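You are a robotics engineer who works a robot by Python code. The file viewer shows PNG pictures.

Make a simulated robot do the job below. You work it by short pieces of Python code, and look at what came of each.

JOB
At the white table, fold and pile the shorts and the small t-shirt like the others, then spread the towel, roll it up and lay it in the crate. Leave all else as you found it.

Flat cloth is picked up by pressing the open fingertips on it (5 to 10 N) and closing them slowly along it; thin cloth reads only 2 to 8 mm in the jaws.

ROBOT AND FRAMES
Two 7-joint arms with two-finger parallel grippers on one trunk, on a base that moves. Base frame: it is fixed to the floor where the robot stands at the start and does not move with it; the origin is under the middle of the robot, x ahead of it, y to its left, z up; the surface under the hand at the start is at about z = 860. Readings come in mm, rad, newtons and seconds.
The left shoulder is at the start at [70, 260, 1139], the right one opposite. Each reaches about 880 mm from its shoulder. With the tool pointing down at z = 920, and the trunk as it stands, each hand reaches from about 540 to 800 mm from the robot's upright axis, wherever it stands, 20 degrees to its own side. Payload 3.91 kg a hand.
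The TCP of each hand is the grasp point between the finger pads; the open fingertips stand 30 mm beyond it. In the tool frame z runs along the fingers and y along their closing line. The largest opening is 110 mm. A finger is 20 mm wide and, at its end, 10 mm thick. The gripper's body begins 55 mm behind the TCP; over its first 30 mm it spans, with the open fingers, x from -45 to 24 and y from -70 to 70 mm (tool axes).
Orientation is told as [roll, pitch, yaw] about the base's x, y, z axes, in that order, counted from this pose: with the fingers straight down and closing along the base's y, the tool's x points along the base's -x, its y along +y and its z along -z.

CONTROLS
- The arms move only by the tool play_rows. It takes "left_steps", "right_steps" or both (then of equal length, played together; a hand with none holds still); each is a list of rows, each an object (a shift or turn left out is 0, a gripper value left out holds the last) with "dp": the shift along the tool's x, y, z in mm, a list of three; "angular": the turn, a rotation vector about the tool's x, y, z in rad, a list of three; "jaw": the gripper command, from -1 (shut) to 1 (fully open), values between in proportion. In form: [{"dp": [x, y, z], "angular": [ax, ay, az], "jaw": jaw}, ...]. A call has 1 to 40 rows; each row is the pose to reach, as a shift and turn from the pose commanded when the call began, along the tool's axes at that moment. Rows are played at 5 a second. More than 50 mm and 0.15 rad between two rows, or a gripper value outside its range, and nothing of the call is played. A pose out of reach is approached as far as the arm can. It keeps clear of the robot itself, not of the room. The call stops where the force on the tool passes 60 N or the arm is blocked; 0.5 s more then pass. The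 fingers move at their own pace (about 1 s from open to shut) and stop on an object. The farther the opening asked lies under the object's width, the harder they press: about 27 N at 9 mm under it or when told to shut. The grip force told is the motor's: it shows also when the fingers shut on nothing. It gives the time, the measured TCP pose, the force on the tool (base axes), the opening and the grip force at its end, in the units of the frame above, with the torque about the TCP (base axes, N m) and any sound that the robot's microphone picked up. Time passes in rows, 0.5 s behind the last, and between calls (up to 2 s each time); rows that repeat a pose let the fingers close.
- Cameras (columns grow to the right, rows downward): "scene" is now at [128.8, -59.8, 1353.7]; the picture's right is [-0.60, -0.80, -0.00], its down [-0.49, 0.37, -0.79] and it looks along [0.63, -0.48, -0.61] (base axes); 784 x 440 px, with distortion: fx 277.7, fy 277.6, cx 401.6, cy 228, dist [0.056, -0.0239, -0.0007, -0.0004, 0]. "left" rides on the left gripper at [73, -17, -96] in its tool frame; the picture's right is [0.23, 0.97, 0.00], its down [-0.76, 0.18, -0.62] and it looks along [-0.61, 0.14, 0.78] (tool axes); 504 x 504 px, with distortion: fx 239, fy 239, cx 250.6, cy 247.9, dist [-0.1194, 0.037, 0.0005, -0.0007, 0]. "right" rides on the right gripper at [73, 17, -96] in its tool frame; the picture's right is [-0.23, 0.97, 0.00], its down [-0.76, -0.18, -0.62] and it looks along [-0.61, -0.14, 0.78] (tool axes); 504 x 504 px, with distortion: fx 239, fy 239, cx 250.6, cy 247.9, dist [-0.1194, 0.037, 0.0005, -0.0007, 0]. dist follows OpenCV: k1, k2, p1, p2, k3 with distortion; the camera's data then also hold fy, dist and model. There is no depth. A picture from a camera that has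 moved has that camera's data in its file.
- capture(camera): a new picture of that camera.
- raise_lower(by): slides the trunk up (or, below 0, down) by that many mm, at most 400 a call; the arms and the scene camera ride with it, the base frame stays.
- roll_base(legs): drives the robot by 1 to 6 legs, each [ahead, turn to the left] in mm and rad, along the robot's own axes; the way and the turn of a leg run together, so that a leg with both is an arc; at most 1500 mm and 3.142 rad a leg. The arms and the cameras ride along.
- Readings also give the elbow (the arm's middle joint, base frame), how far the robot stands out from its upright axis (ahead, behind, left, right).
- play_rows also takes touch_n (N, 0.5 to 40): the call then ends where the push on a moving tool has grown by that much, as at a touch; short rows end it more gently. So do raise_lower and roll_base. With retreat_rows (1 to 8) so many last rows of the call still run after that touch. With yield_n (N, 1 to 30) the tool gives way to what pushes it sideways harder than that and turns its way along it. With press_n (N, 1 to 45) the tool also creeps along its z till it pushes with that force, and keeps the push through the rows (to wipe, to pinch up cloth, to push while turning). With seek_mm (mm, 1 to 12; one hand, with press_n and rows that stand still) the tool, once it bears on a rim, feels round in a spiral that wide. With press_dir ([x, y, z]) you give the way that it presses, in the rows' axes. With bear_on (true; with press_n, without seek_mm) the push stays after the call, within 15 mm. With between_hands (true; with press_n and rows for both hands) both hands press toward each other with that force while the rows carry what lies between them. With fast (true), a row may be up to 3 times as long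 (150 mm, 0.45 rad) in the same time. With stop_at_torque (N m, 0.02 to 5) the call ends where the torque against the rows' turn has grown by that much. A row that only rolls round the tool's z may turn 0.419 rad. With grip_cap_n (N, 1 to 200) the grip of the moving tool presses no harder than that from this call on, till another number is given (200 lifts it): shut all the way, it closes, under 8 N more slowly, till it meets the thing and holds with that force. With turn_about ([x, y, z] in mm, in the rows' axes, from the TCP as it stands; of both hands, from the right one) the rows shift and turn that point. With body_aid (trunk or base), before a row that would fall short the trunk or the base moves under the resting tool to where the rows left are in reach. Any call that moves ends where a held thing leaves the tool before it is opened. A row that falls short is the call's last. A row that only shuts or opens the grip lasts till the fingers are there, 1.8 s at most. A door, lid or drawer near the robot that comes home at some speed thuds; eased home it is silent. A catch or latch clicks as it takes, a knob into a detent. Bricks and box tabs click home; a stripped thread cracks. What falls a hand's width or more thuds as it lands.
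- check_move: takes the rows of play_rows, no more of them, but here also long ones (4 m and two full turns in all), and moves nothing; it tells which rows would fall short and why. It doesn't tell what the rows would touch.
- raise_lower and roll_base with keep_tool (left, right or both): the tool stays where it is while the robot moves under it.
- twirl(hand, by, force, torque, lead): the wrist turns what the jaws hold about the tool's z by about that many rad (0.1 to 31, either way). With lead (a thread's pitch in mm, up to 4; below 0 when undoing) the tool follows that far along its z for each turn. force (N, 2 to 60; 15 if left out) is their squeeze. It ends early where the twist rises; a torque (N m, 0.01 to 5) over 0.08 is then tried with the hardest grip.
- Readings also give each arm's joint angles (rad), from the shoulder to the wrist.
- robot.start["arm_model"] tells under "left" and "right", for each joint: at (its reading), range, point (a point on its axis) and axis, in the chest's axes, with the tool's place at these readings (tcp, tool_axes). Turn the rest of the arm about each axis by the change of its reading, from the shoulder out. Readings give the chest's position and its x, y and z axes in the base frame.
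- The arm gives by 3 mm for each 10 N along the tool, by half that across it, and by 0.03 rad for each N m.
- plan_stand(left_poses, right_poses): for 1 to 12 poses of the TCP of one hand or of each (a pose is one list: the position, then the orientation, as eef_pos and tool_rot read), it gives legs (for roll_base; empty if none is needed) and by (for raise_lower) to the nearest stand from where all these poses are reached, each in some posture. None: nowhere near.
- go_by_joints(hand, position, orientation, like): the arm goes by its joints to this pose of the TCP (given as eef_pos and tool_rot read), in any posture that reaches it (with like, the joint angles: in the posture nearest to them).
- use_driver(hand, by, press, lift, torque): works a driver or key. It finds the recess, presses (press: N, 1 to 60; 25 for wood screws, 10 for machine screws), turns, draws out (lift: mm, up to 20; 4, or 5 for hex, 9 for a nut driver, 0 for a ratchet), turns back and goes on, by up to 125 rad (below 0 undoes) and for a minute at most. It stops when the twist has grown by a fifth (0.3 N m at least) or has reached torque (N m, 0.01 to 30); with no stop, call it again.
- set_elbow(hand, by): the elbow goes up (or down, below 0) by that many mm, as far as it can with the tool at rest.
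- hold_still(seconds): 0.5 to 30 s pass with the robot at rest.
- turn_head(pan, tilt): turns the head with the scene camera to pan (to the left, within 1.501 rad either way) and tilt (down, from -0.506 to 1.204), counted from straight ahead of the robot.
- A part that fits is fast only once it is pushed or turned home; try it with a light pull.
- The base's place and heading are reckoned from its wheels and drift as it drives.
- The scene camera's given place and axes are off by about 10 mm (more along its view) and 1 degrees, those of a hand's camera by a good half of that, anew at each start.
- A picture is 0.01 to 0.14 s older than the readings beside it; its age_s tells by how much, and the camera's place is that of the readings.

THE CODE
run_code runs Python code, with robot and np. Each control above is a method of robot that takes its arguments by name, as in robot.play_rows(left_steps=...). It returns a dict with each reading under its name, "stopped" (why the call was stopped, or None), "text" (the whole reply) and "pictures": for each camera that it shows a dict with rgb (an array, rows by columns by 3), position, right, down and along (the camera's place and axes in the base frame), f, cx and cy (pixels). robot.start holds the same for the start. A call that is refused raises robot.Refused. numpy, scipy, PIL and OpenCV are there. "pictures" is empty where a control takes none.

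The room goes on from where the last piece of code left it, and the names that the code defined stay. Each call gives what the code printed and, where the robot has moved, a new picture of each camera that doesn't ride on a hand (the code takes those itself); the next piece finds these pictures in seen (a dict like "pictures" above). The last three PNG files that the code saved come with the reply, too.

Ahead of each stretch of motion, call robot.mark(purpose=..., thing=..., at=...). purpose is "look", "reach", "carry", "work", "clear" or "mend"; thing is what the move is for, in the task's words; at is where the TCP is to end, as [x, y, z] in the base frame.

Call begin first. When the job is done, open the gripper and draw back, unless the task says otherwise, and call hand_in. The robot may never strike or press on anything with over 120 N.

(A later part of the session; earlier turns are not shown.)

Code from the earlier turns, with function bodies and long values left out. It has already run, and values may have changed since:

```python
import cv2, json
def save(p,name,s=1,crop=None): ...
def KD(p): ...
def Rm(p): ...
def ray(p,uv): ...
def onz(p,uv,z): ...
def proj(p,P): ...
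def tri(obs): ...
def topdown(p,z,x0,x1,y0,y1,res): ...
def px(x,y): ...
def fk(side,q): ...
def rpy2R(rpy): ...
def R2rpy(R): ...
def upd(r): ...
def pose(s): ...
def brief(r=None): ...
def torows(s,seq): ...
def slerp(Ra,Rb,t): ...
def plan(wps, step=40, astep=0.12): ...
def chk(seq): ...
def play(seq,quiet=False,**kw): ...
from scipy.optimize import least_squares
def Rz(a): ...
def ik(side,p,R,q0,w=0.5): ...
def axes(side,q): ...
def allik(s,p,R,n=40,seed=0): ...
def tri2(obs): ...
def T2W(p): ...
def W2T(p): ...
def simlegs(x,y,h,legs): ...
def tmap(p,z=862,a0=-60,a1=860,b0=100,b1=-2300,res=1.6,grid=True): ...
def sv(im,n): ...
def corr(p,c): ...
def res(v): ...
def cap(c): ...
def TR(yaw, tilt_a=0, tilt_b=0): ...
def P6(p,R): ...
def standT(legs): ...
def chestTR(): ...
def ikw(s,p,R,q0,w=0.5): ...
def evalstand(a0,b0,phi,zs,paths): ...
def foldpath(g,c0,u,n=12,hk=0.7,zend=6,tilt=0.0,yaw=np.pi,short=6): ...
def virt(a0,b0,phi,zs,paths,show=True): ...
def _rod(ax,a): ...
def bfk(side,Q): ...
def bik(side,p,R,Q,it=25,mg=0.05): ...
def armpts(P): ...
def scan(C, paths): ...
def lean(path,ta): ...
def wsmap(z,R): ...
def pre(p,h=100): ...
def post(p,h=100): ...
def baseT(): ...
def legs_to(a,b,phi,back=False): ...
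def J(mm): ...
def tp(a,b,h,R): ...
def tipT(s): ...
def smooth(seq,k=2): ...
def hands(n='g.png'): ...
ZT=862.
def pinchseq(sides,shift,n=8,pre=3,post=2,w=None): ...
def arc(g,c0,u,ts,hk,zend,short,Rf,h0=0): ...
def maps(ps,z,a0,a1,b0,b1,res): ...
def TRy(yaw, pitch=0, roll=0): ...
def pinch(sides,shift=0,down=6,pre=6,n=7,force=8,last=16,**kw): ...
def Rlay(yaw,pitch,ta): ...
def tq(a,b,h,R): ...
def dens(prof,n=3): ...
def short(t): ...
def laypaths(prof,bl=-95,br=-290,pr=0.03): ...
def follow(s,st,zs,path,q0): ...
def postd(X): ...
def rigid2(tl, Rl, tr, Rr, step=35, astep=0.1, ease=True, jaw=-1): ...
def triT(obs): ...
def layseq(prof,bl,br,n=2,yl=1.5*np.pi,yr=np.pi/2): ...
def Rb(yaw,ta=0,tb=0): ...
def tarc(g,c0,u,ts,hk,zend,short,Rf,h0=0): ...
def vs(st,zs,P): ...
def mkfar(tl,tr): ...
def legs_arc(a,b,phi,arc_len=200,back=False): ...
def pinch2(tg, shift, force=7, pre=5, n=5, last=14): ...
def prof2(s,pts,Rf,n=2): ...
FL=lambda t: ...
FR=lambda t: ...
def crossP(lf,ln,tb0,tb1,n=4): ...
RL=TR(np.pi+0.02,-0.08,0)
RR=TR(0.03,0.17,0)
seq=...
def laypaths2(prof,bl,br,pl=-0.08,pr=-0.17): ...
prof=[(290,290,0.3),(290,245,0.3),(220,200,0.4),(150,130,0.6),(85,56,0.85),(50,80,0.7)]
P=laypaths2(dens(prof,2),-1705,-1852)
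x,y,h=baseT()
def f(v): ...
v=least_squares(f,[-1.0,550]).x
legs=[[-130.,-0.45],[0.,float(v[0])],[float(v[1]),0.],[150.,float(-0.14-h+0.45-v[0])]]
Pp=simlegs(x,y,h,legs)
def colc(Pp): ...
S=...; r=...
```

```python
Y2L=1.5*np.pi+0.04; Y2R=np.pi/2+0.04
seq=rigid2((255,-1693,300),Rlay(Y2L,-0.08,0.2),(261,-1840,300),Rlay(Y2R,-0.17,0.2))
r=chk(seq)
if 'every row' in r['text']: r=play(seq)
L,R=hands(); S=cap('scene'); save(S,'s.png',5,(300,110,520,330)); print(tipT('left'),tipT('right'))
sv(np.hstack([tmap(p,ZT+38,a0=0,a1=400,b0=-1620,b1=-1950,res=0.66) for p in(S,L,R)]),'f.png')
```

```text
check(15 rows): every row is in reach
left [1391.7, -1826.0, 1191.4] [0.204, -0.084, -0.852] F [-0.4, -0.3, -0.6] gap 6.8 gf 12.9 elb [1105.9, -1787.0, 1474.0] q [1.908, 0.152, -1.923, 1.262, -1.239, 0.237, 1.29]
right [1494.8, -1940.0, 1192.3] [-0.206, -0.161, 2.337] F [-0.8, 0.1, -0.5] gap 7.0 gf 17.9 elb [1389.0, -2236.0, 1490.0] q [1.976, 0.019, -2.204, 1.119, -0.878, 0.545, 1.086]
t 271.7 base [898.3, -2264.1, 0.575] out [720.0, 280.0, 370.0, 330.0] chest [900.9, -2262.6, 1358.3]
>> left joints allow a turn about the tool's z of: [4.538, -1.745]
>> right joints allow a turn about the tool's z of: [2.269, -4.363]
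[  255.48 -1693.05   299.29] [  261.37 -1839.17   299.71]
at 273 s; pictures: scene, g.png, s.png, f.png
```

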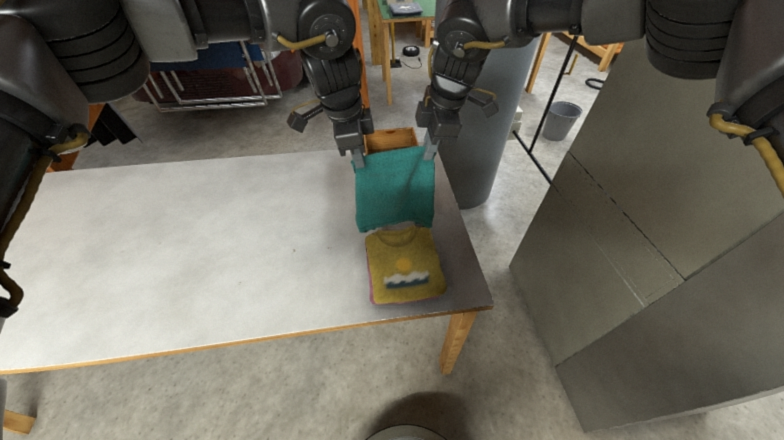

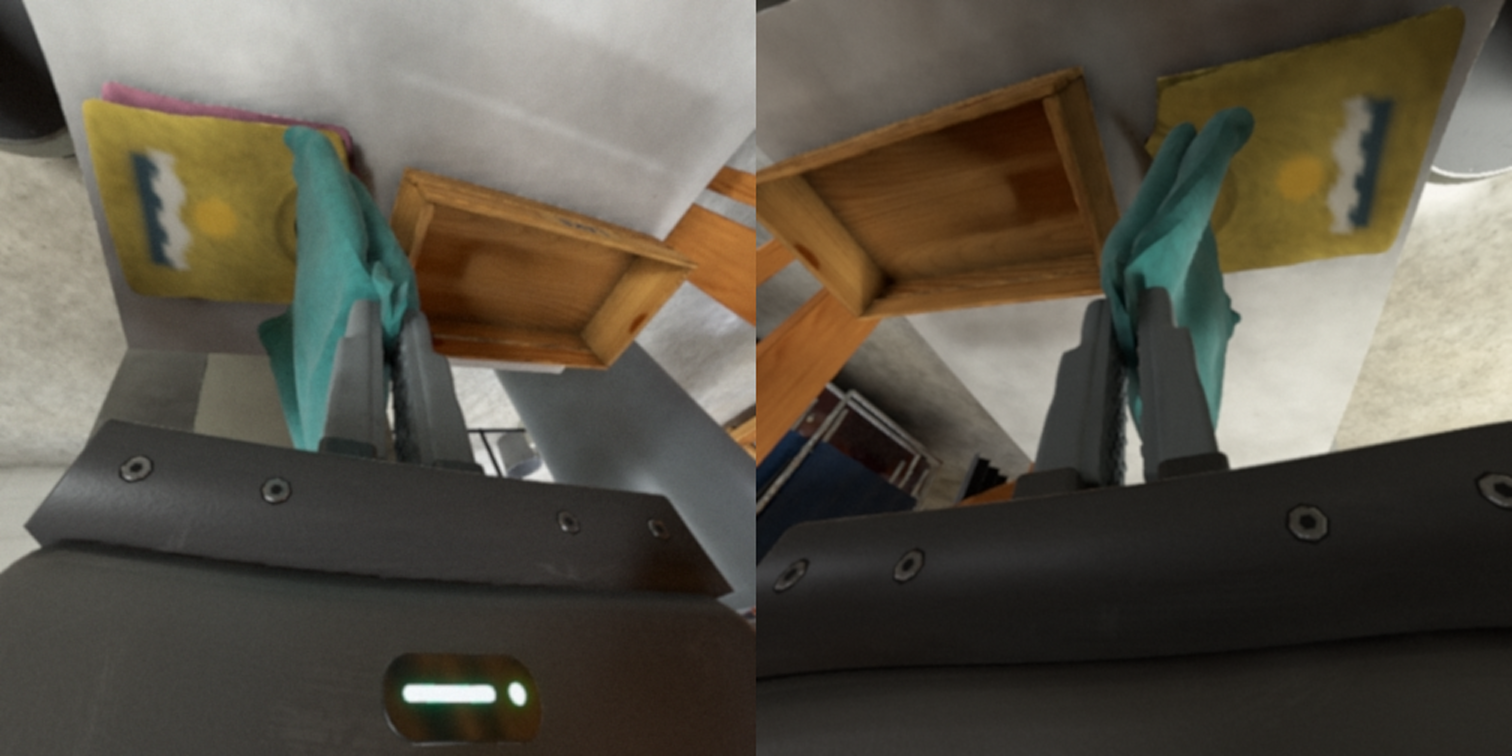

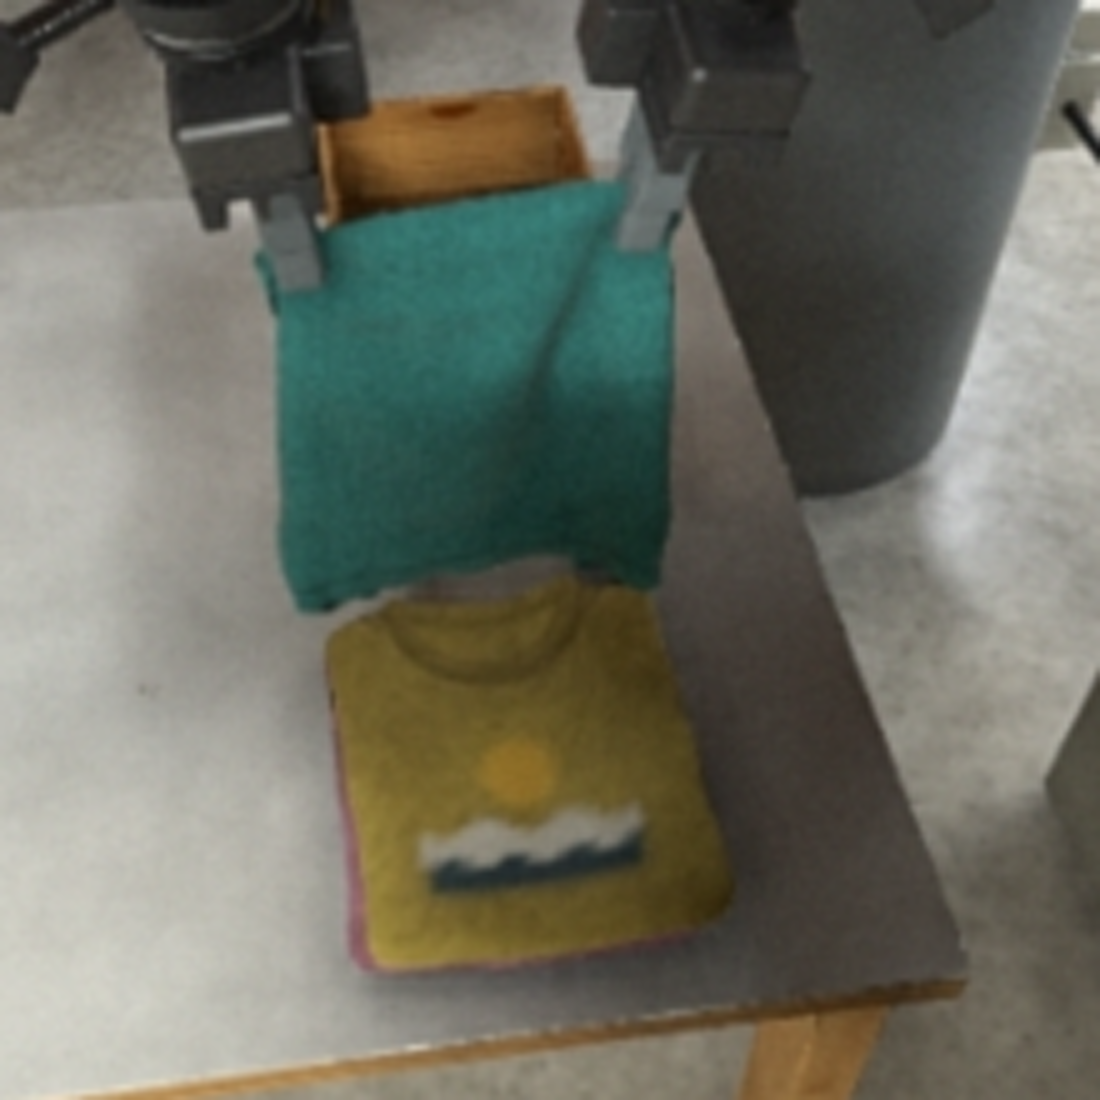

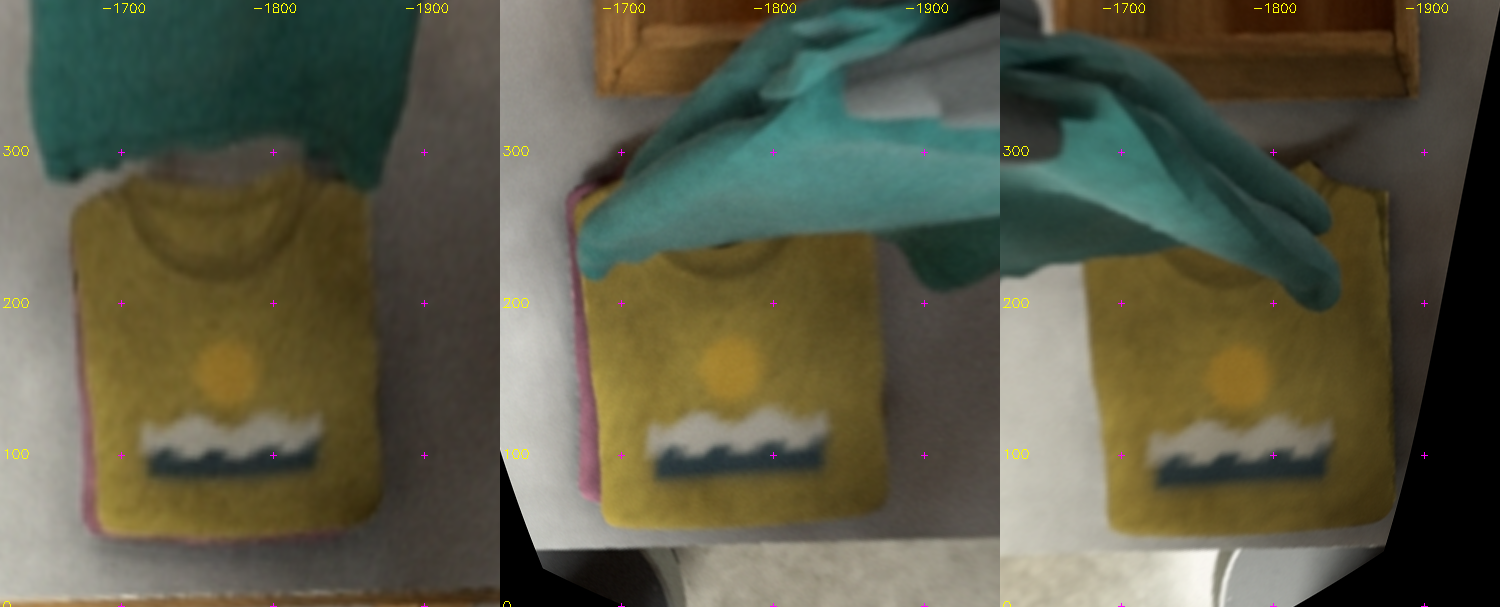

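```python
import inspect
print(baseT(), tipT('left'), tipT('right'))
p=cap('scene'); save(p,'s.png',2)
L,R=hands('g.png')
```

```text
[ -407.2  -1712.04    -0.12] [  255.48 -1693.05   299.29] [  261.37 -1839.17   299.71]
at 273 s; pictures: s.png, g.png
```

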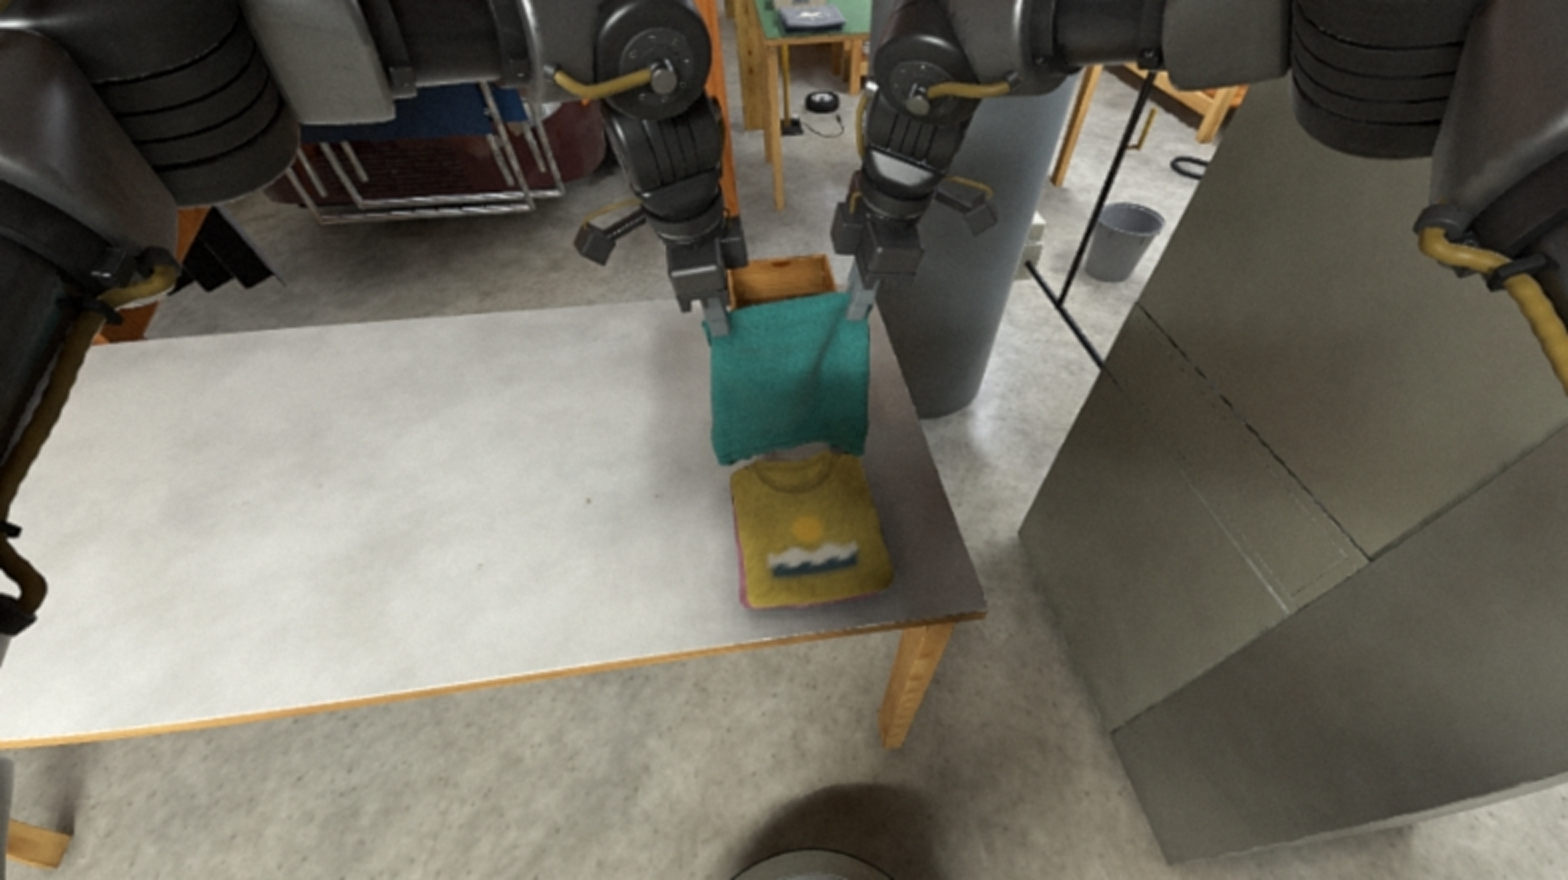

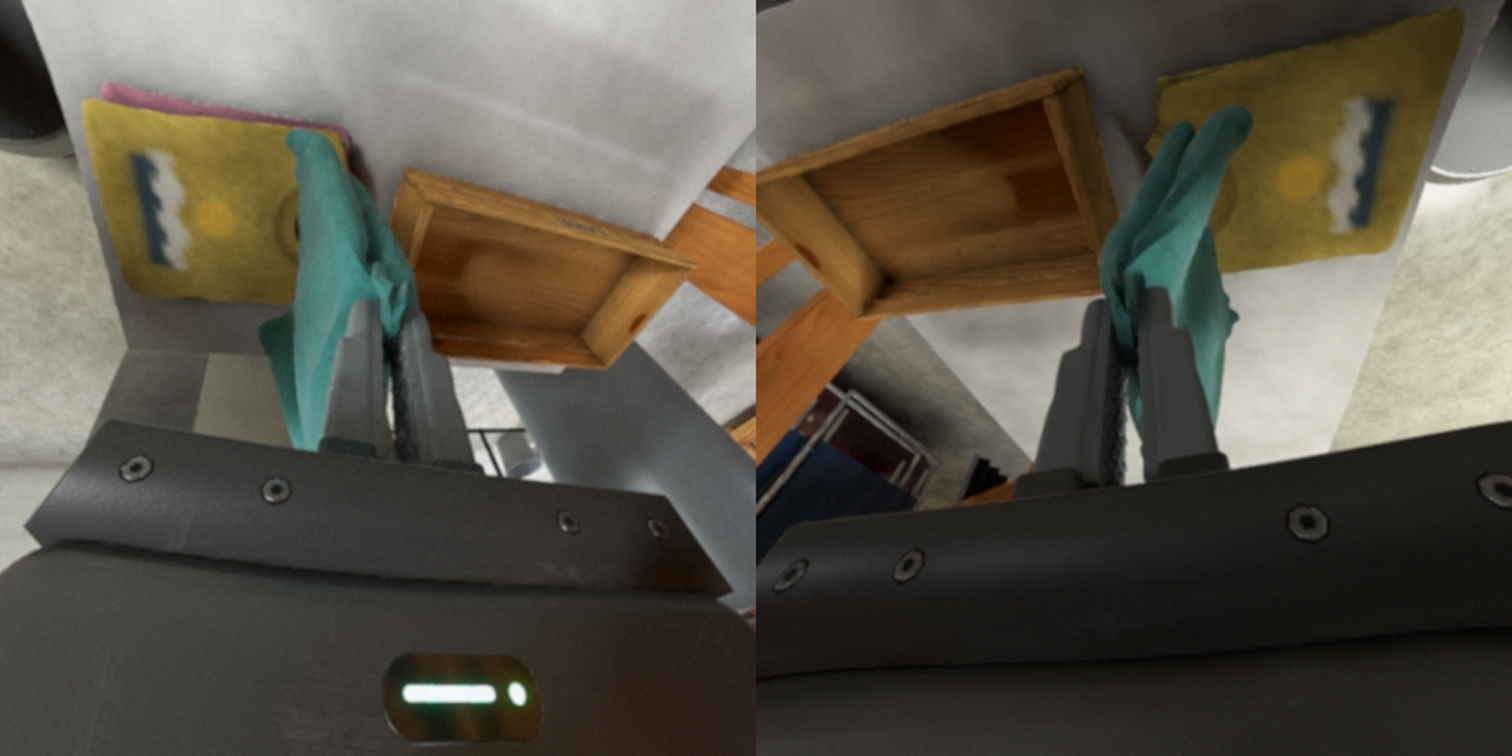

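```python
def drape(prof,bl,br,n=2,da=5.8):
    seq={'left':[],'right':[]}
    for a,h,t,db in dens(prof,n)[1:]:
        A=Rlay(Y2L,-0.08,t);B=Rlay(Y2R,-0.17,t)
        seq['left'].append((tp(a-da/2,bl+db,h,A),A,-1)); seq['right'].append((tp(a+da/2,br+db,h,B),B,-1))
    return seq
prof=[(258.4,299.5,0.2,0),(300,285,0.22,-1),(322,258,0.25,-2),(298,234,0.32,-3),(230,196,0.42,-5),(155,130,0.6,-9),(85,56,0.85,-12)]
sq=drape(prof,-1693,-1839)
r=chk(sq)
```

```text
check(12 rows): every row is in reach
at 273 s; pictures: scene
```

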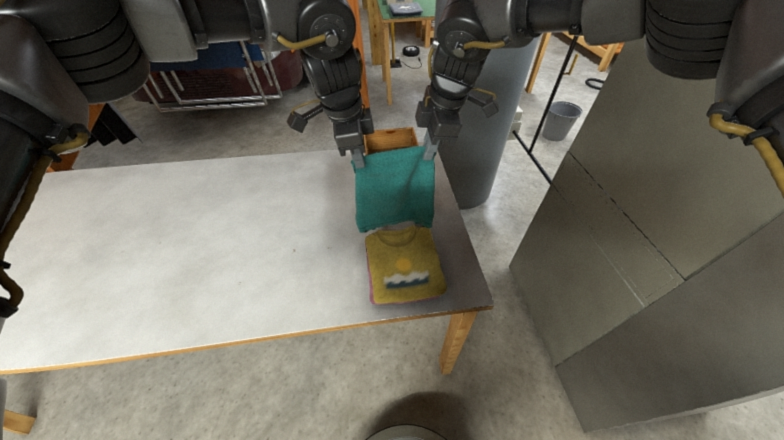

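```python
robot.mark(purpose='carry',thing='small t-shirt onto the t-shirt pile',at=list(tp(85,-1705,56,Rlay(Y2L,-0.08,0.85))))
sq=drape(prof[:5],-1693,-1839,n=3)
r=play(sq)
L,R=hands('g.png')
```

```text
left [1368.7, -1851.9, 1086.8] [0.419, -0.091, -0.874] F [-0.4, -0.3, -0.3] gap 6.6 gf 12.9 elb [1105.0, -1763.0, 1413.0] q [1.747, 0.206, -1.967, 1.606, -1.098, -0.253, 1.534]
right [1471.5, -1966.3, 1086.9] [-0.419, -0.14, 2.37] F [-0.6, 0.4, 0.0] gap 7.0 gf 17.5 elb [1439.0, -2283.0, 1418.0] q [1.768, 0.201, -2.054, 1.497, -0.827, -0.087, 1.122]
t 275.5 base [898.3, -2264.1, 0.575] out [680.0, 280.0, 380.0, 380.0] chest [901.0, -2262.8, 1358.3]
>> left joints allow a turn about the tool's z of: [4.712, -1.571]
>> right joints allow a turn about the tool's z of: [2.094, -4.363]
at 276 s; pictures: scene, g.png
```

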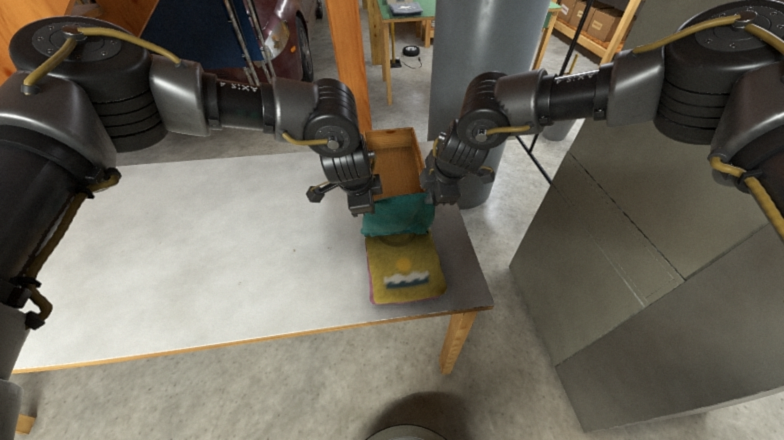

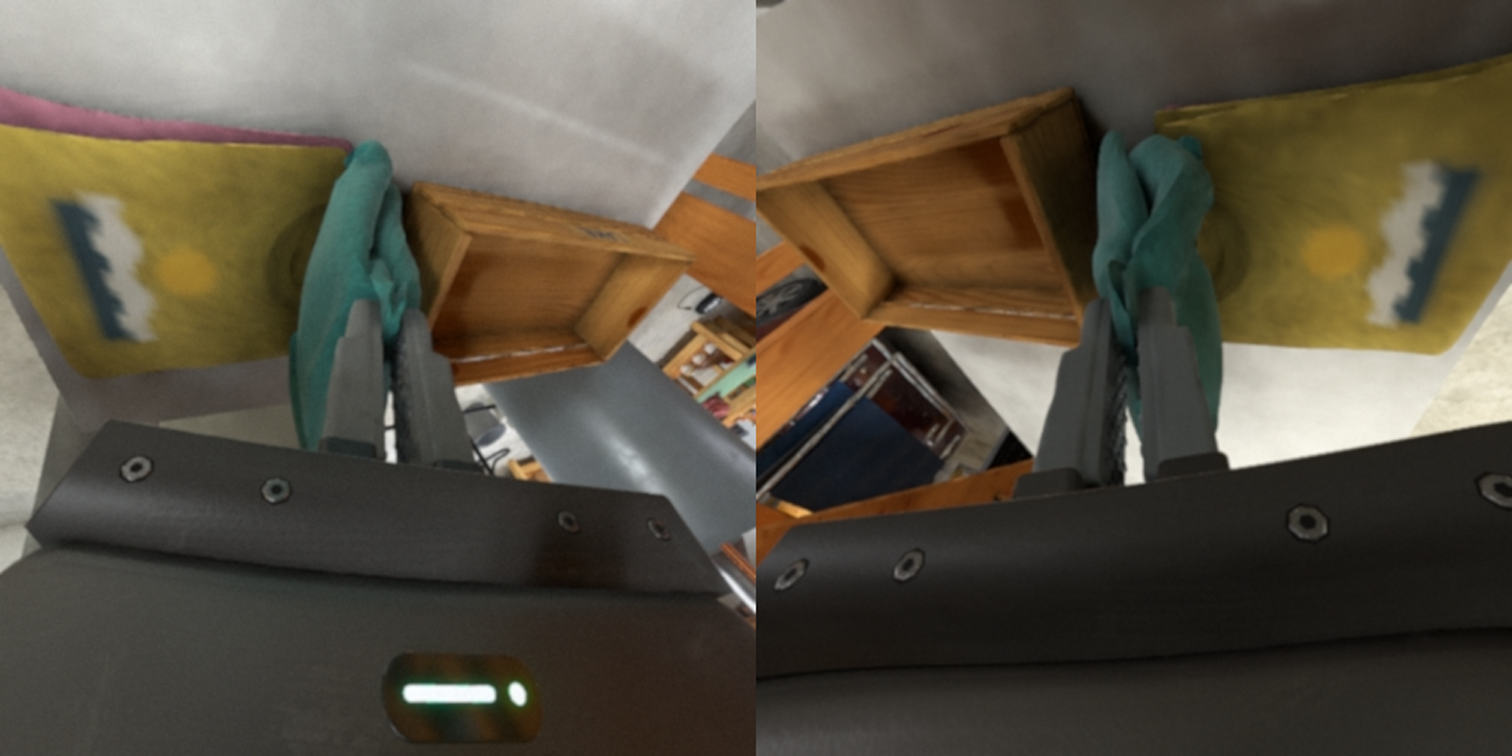

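```python
p=cap('scene'); save(p,'s.png',8,(340,170,460,270))
im=np.hstack([cv2.resize(L['rgb'][60:260,160:320],None,fx=4.5,fy=4.5,interpolation=cv2.INTER_CUBIC),cv2.resize(R['rgb'][60:260,190:350],None,fx=4.5,fy=4.5,interpolation=cv2.INTER_CUBIC)])
im=(255*(im/255.)**0.7).astype('uint8')
sv(im,'z.png')
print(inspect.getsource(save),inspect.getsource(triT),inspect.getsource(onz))
```

```text
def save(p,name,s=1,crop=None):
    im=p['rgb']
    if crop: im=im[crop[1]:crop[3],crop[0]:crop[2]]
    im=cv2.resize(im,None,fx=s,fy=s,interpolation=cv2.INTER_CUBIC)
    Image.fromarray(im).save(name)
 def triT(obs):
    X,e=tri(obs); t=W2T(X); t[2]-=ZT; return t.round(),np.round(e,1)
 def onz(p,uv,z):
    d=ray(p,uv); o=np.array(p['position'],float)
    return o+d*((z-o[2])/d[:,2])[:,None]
at 276 s; pictures: s.png, z.png
```

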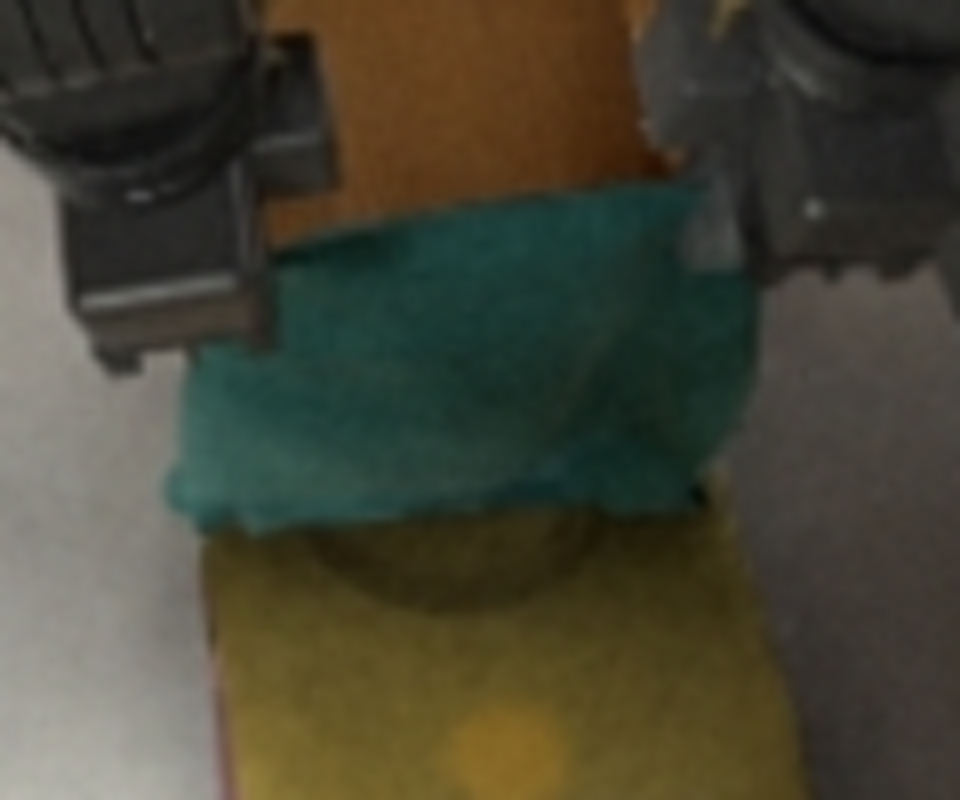

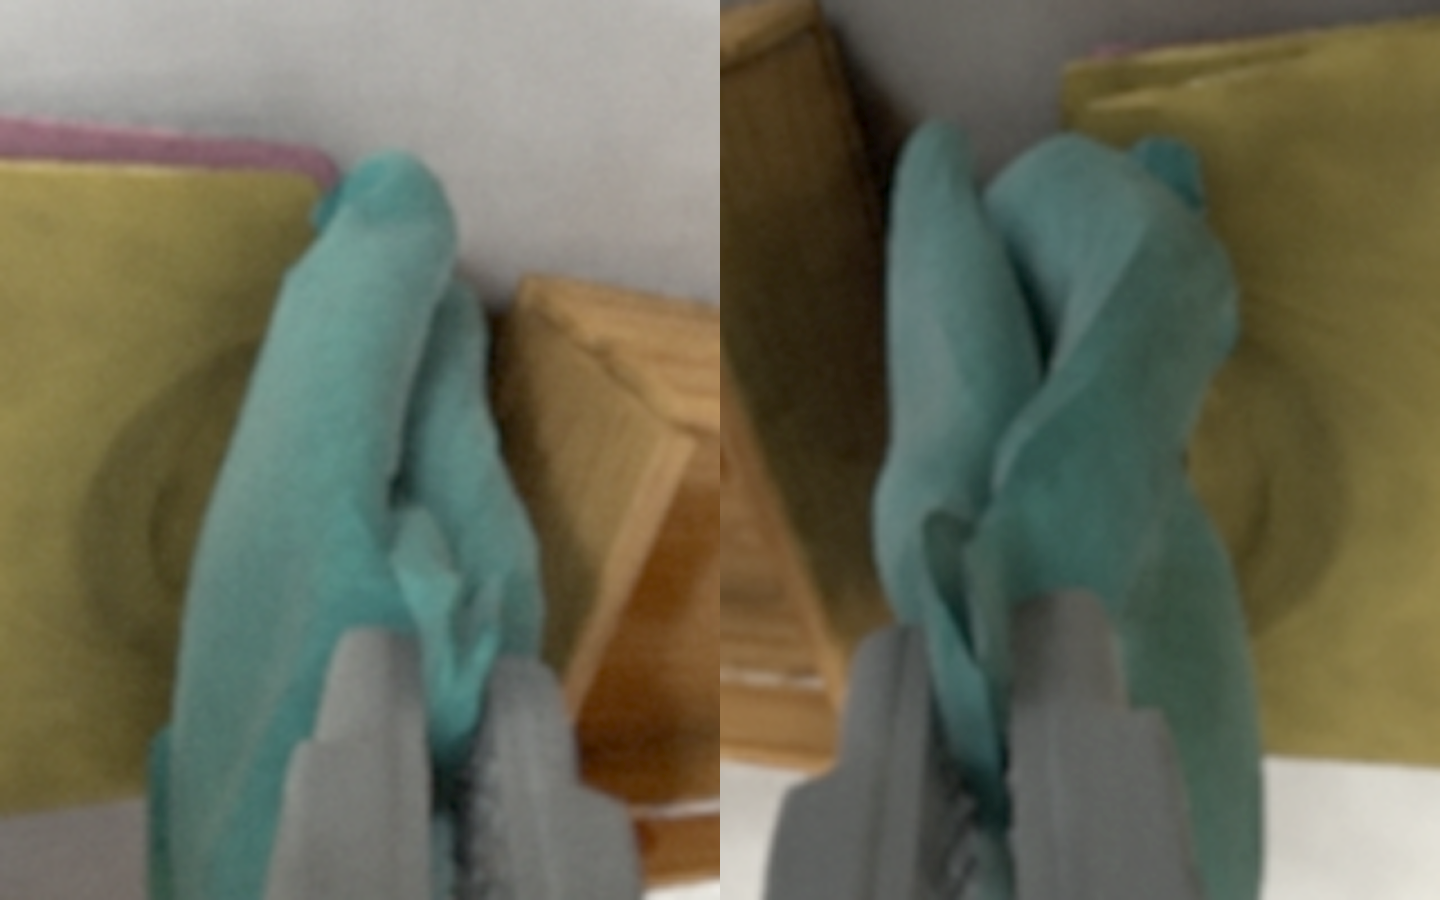

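```python
def T(p,uv,h): 
    X=onz(p,np.atleast_2d(np.array(uv,float)),ZT+h); return np.array([W2T(x) for x in X])[:,:2].round()
zl=lambda x,y:(160+x/4.5,60+y/4.5); zr=lambda x,y:(190+(x-720)/4.5,60+y/4.5)
print('L hem corner',T(L,zl(320,215),25),'bulge',T(L,zl(400,155),30),T(L,zl(400,155),50))
print('L yellow corner',T(L,zl(315,180),28),'pink',T(L,zl(335,160),14),'crate foot',T(L,zl(480,320),0),'rim',T(L,zl(530,285),85))
print('R hem corner',T(R,zr(1190,150),32),'bulge',T(R,zr(1060,140),45),'collar',T(R,zr(935,122),30))
print('R yellow corner',T(R,zr(1065,65),20),'rim',T(R,zr(815,2),85))
print(tipT('left'),tipT('right'))
for a in (335,350,380):
  sq=drape([(230,196,0.42,-5),(280,262,0.3,-2),(a,255,0.2,-2),(a,225,0.2,-2),(280,226,0.3,-3)],-1693,-1839); r=chk(sq)
```

```text
L hem corner [[  271. -1680.]] bulge [[  287. -1662.]] [[  277. -1658.]]
L yellow corner [[  267. -1672.]] pink [[  277. -1669.]] crate foot [[  341. -1708.]] rim [[  300. -1672.]]
R hem corner [[  245. -1855.]] bulge [[  270. -1863.]] collar [[  306. -1866.]]
R yellow corner [[  276. -1872.]] rim [[  298. -1902.]]
[  227.31 -1698.37   196.6 ] [  232.59 -1844.52   196.37]
check(8 rows): right hand would fall short: row 4, 5, 6 (row 4: joint 3 at its end (1 is at the shoulder); short by 4.0 mm and 0.0 rad; another posture of the arm reaches the last pose; with body_aid the robot looks for a place from which the rows are in reach)
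check(8 rows): right hand would fall short: row 4, 5, 6 (row 4: joint 3 at its end (1 is at the shoulder); short by 16.0 mm and 0.017 rad; another posture of the arm reaches the last pose; with body_aid the robot looks for a place from which the rows are in reach)
check(8 rows): left hand would fall short: row 4, 5, 6 (row 4: joint 3 at its end (1 is at the shoulder); short by 13.0 mm and 0.017 rad; another posture of the arm reaches the last pose; with body_aid the robot looks for a place from which the rows are in reach)
right hand would fall short: row 4, 5, 6, 7 (row 4: joint 3 at its end (1 is at the shoulder); short by 42.0 mm and 0.035 rad; another posture of the arm reaches the last pose; with body_aid the robot looks for a place from which the rows are in reach)
at 276 s; pictures: scene
```

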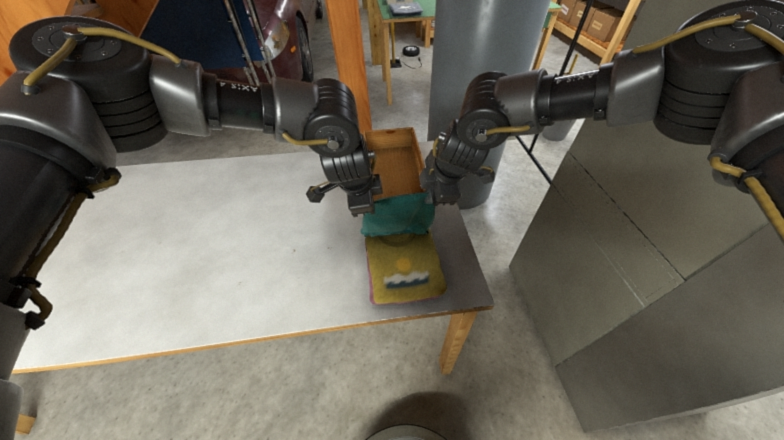

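```python
pr2=[(230,196,0.42,-5),(268,245,0.38,-3),(312,264,0.35,-2),(340,250,0.35,-2),(338,222,0.35,-2),(295,220,0.36,-3),(240,212,0.4,-5)]
sq=drape(pr2,-1693,-1839,n=2); r=chk(sq)
if 'every row' in r['text']:
    robot.mark(purpose='mend',thing='small t-shirt, hem tucked under',at=list(sq['left'][-1][0]))
    r=play(sq)
    L,R=hands('g.png')
    im=np.hstack([cv2.resize(L['rgb'][60:260,160:320],None,fx=4.5,fy=4.5,interpolation=cv2.INTER_CUBIC),cv2.resize(R['rgb'][60:260,190:350],None,fx=4.5,fy=4.5,interpolation=cv2.INTER_CUBIC)])
    sv((255*(im/255.)**0.7).astype('uint8'),'z.png')
    p=cap('scene'); save(p,'s.png',8,(340,170,460,270))
```

```text
check(12 rows): every row is in reach
left [1375.1, -1845.3, 1102.5] [0.398, -0.091, -0.871] F [-0.2, -0.3, -0.1] gap 6.6 gf 13.0 elb [1103.0, -1764.0, 1424.0] q [1.777, 0.206, -1.963, 1.564, -1.101, -0.185, 1.501]
right [1479.6, -1959.4, 1103.1] [-0.401, -0.134, 2.368] F [-0.7, 0.0, -0.1] gap 7.0 gf 17.7 elb [1435.0, -2277.0, 1426.0] q [1.789, 0.182, -2.04, 1.438, -0.86, -0.021, 1.101]
t 279.2 base [898.3, -2264.2, 0.575] out [690.0, 280.0, 380.0, 380.0] chest [900.6, -2262.9, 1358.1]
>> left joints allow a turn about the tool's z of: [4.712, -1.571]
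>> right joints allow a turn about the tool's z of: [2.269, -4.363]
at 280 s; pictures: scene, g.png, z.png, s.png
```

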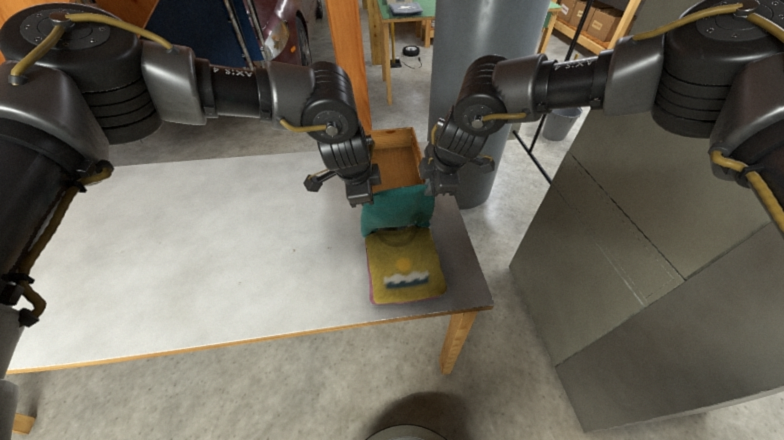

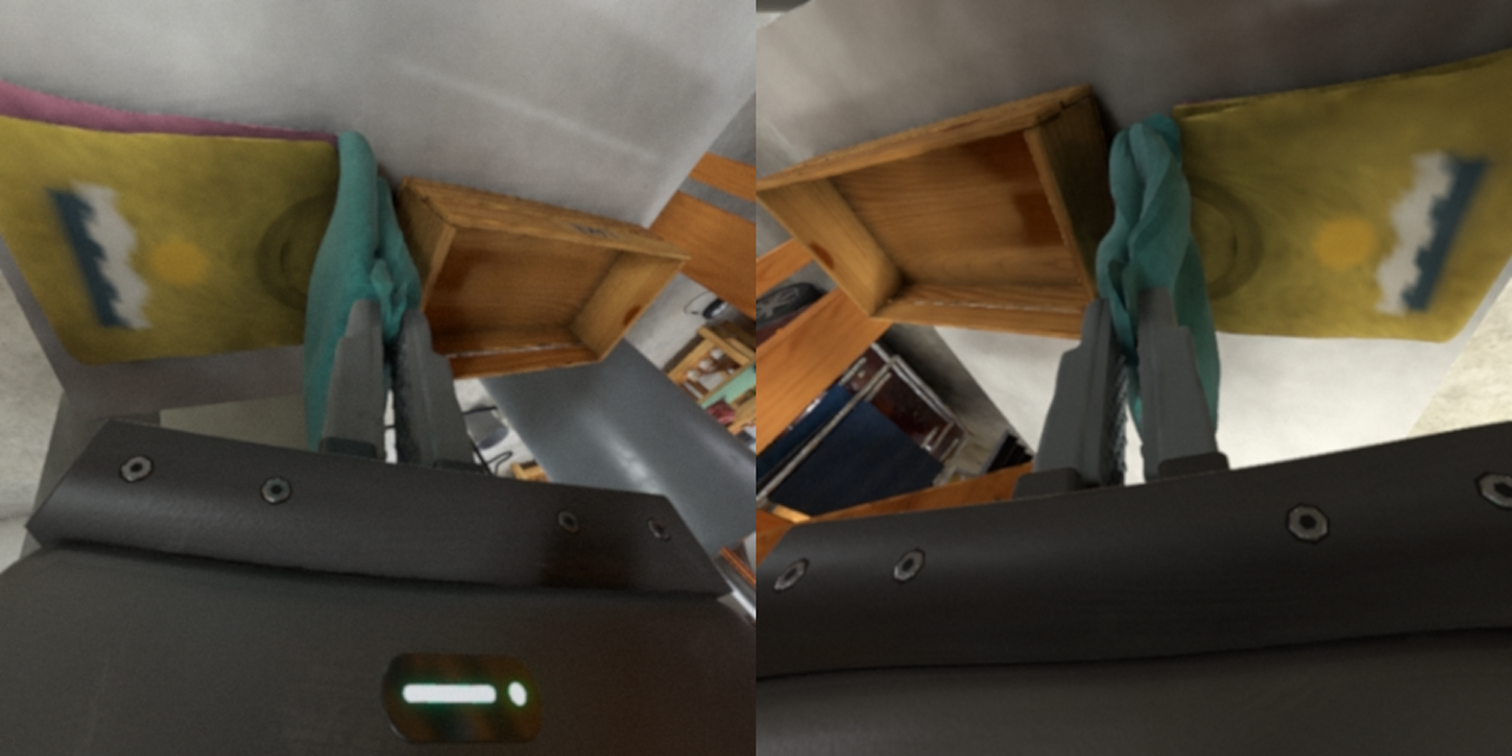

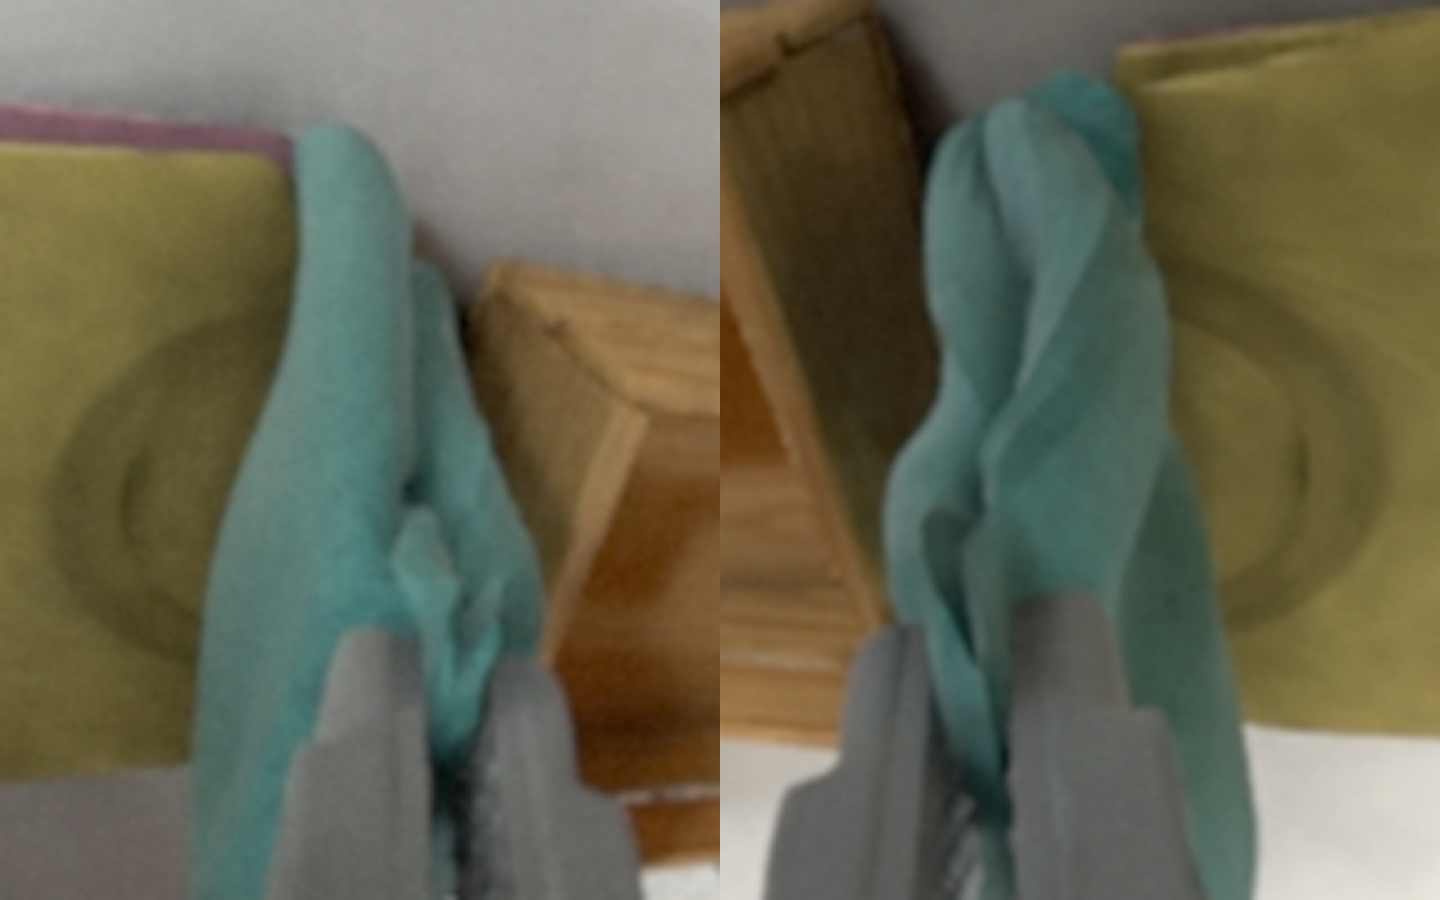

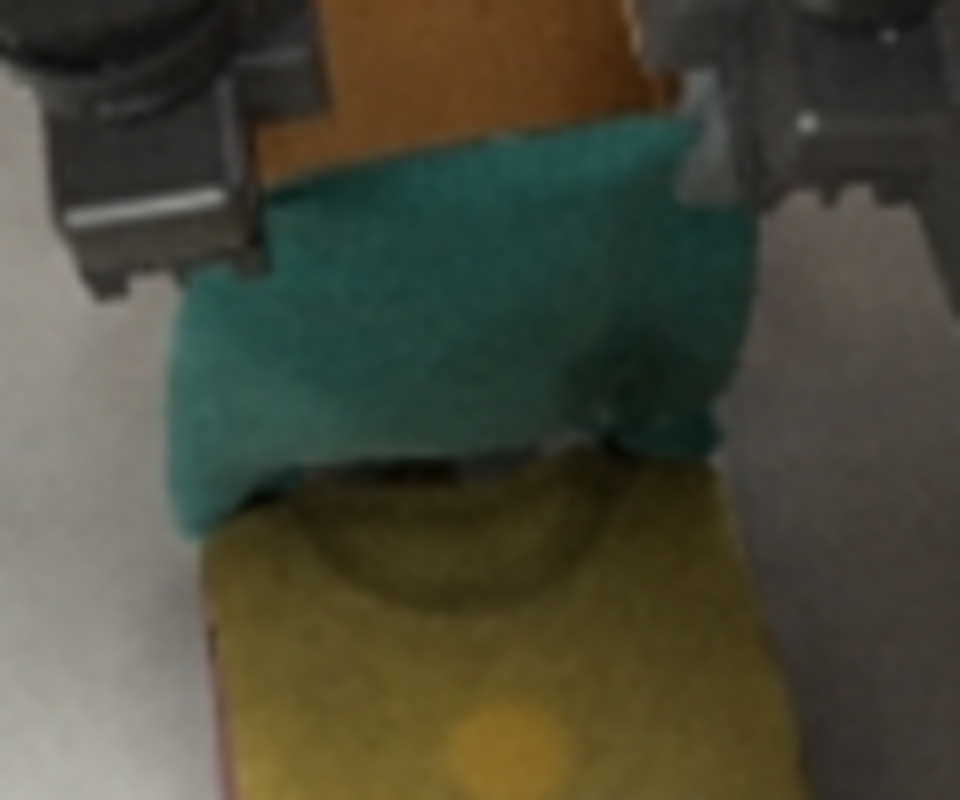

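```python
pr3=[(240,212,0.4,-5),(185,188,0.5,-7),(135,146,0.62,-9),(100,100,0.75,-11),(84,62,0.85,-12)]
sq=drape(pr3,-1693,-1839,n=3); r=chk(sq)
if 'every row' in r['text']:
    robot.mark(purpose='carry',thing='small t-shirt onto the t-shirt pile',at=list(sq['left'][-1][0]))
    r=play(sq)
    L,R=hands('g.png')
    p=cap('scene'); save(p,'s.png',6,(320,170,480,330))
```

```text
check(12 rows): every row is in reach
left [1255.5, -1956.5, 944.2] [0.846, -0.077, -0.909] F [-0.1, -0.6, 0.6] gap 6.6 gf 12.2 elb [1190.0, -1951.0, 1304.0] q [1.489, -0.377, -2.559, 1.909, -1.461, -0.939, 2.798]
right [1355.9, -2070.5, 943.4] [-0.859, -0.085, 2.426] F [-0.8, -0.4, 0.3] gap 6.8 gf 17.2 elb [1453.0, -2338.0, 1267.0] q [1.381, 0.33, -2.395, 2.016, 0.099, -1.208, 0.571]
t 283.2 base [898.3, -2264.1, 0.575] out [520.0, 280.0, 330.0, 440.0] chest [900.6, -2262.5, 1357.8]
>> left joints allow a turn about the tool's z of: [0.0, 0.0]
>> right joints allow a turn about the tool's z of: [4.712, -4.014]
at 283 s; pictures: scene, g.png, s.png
```

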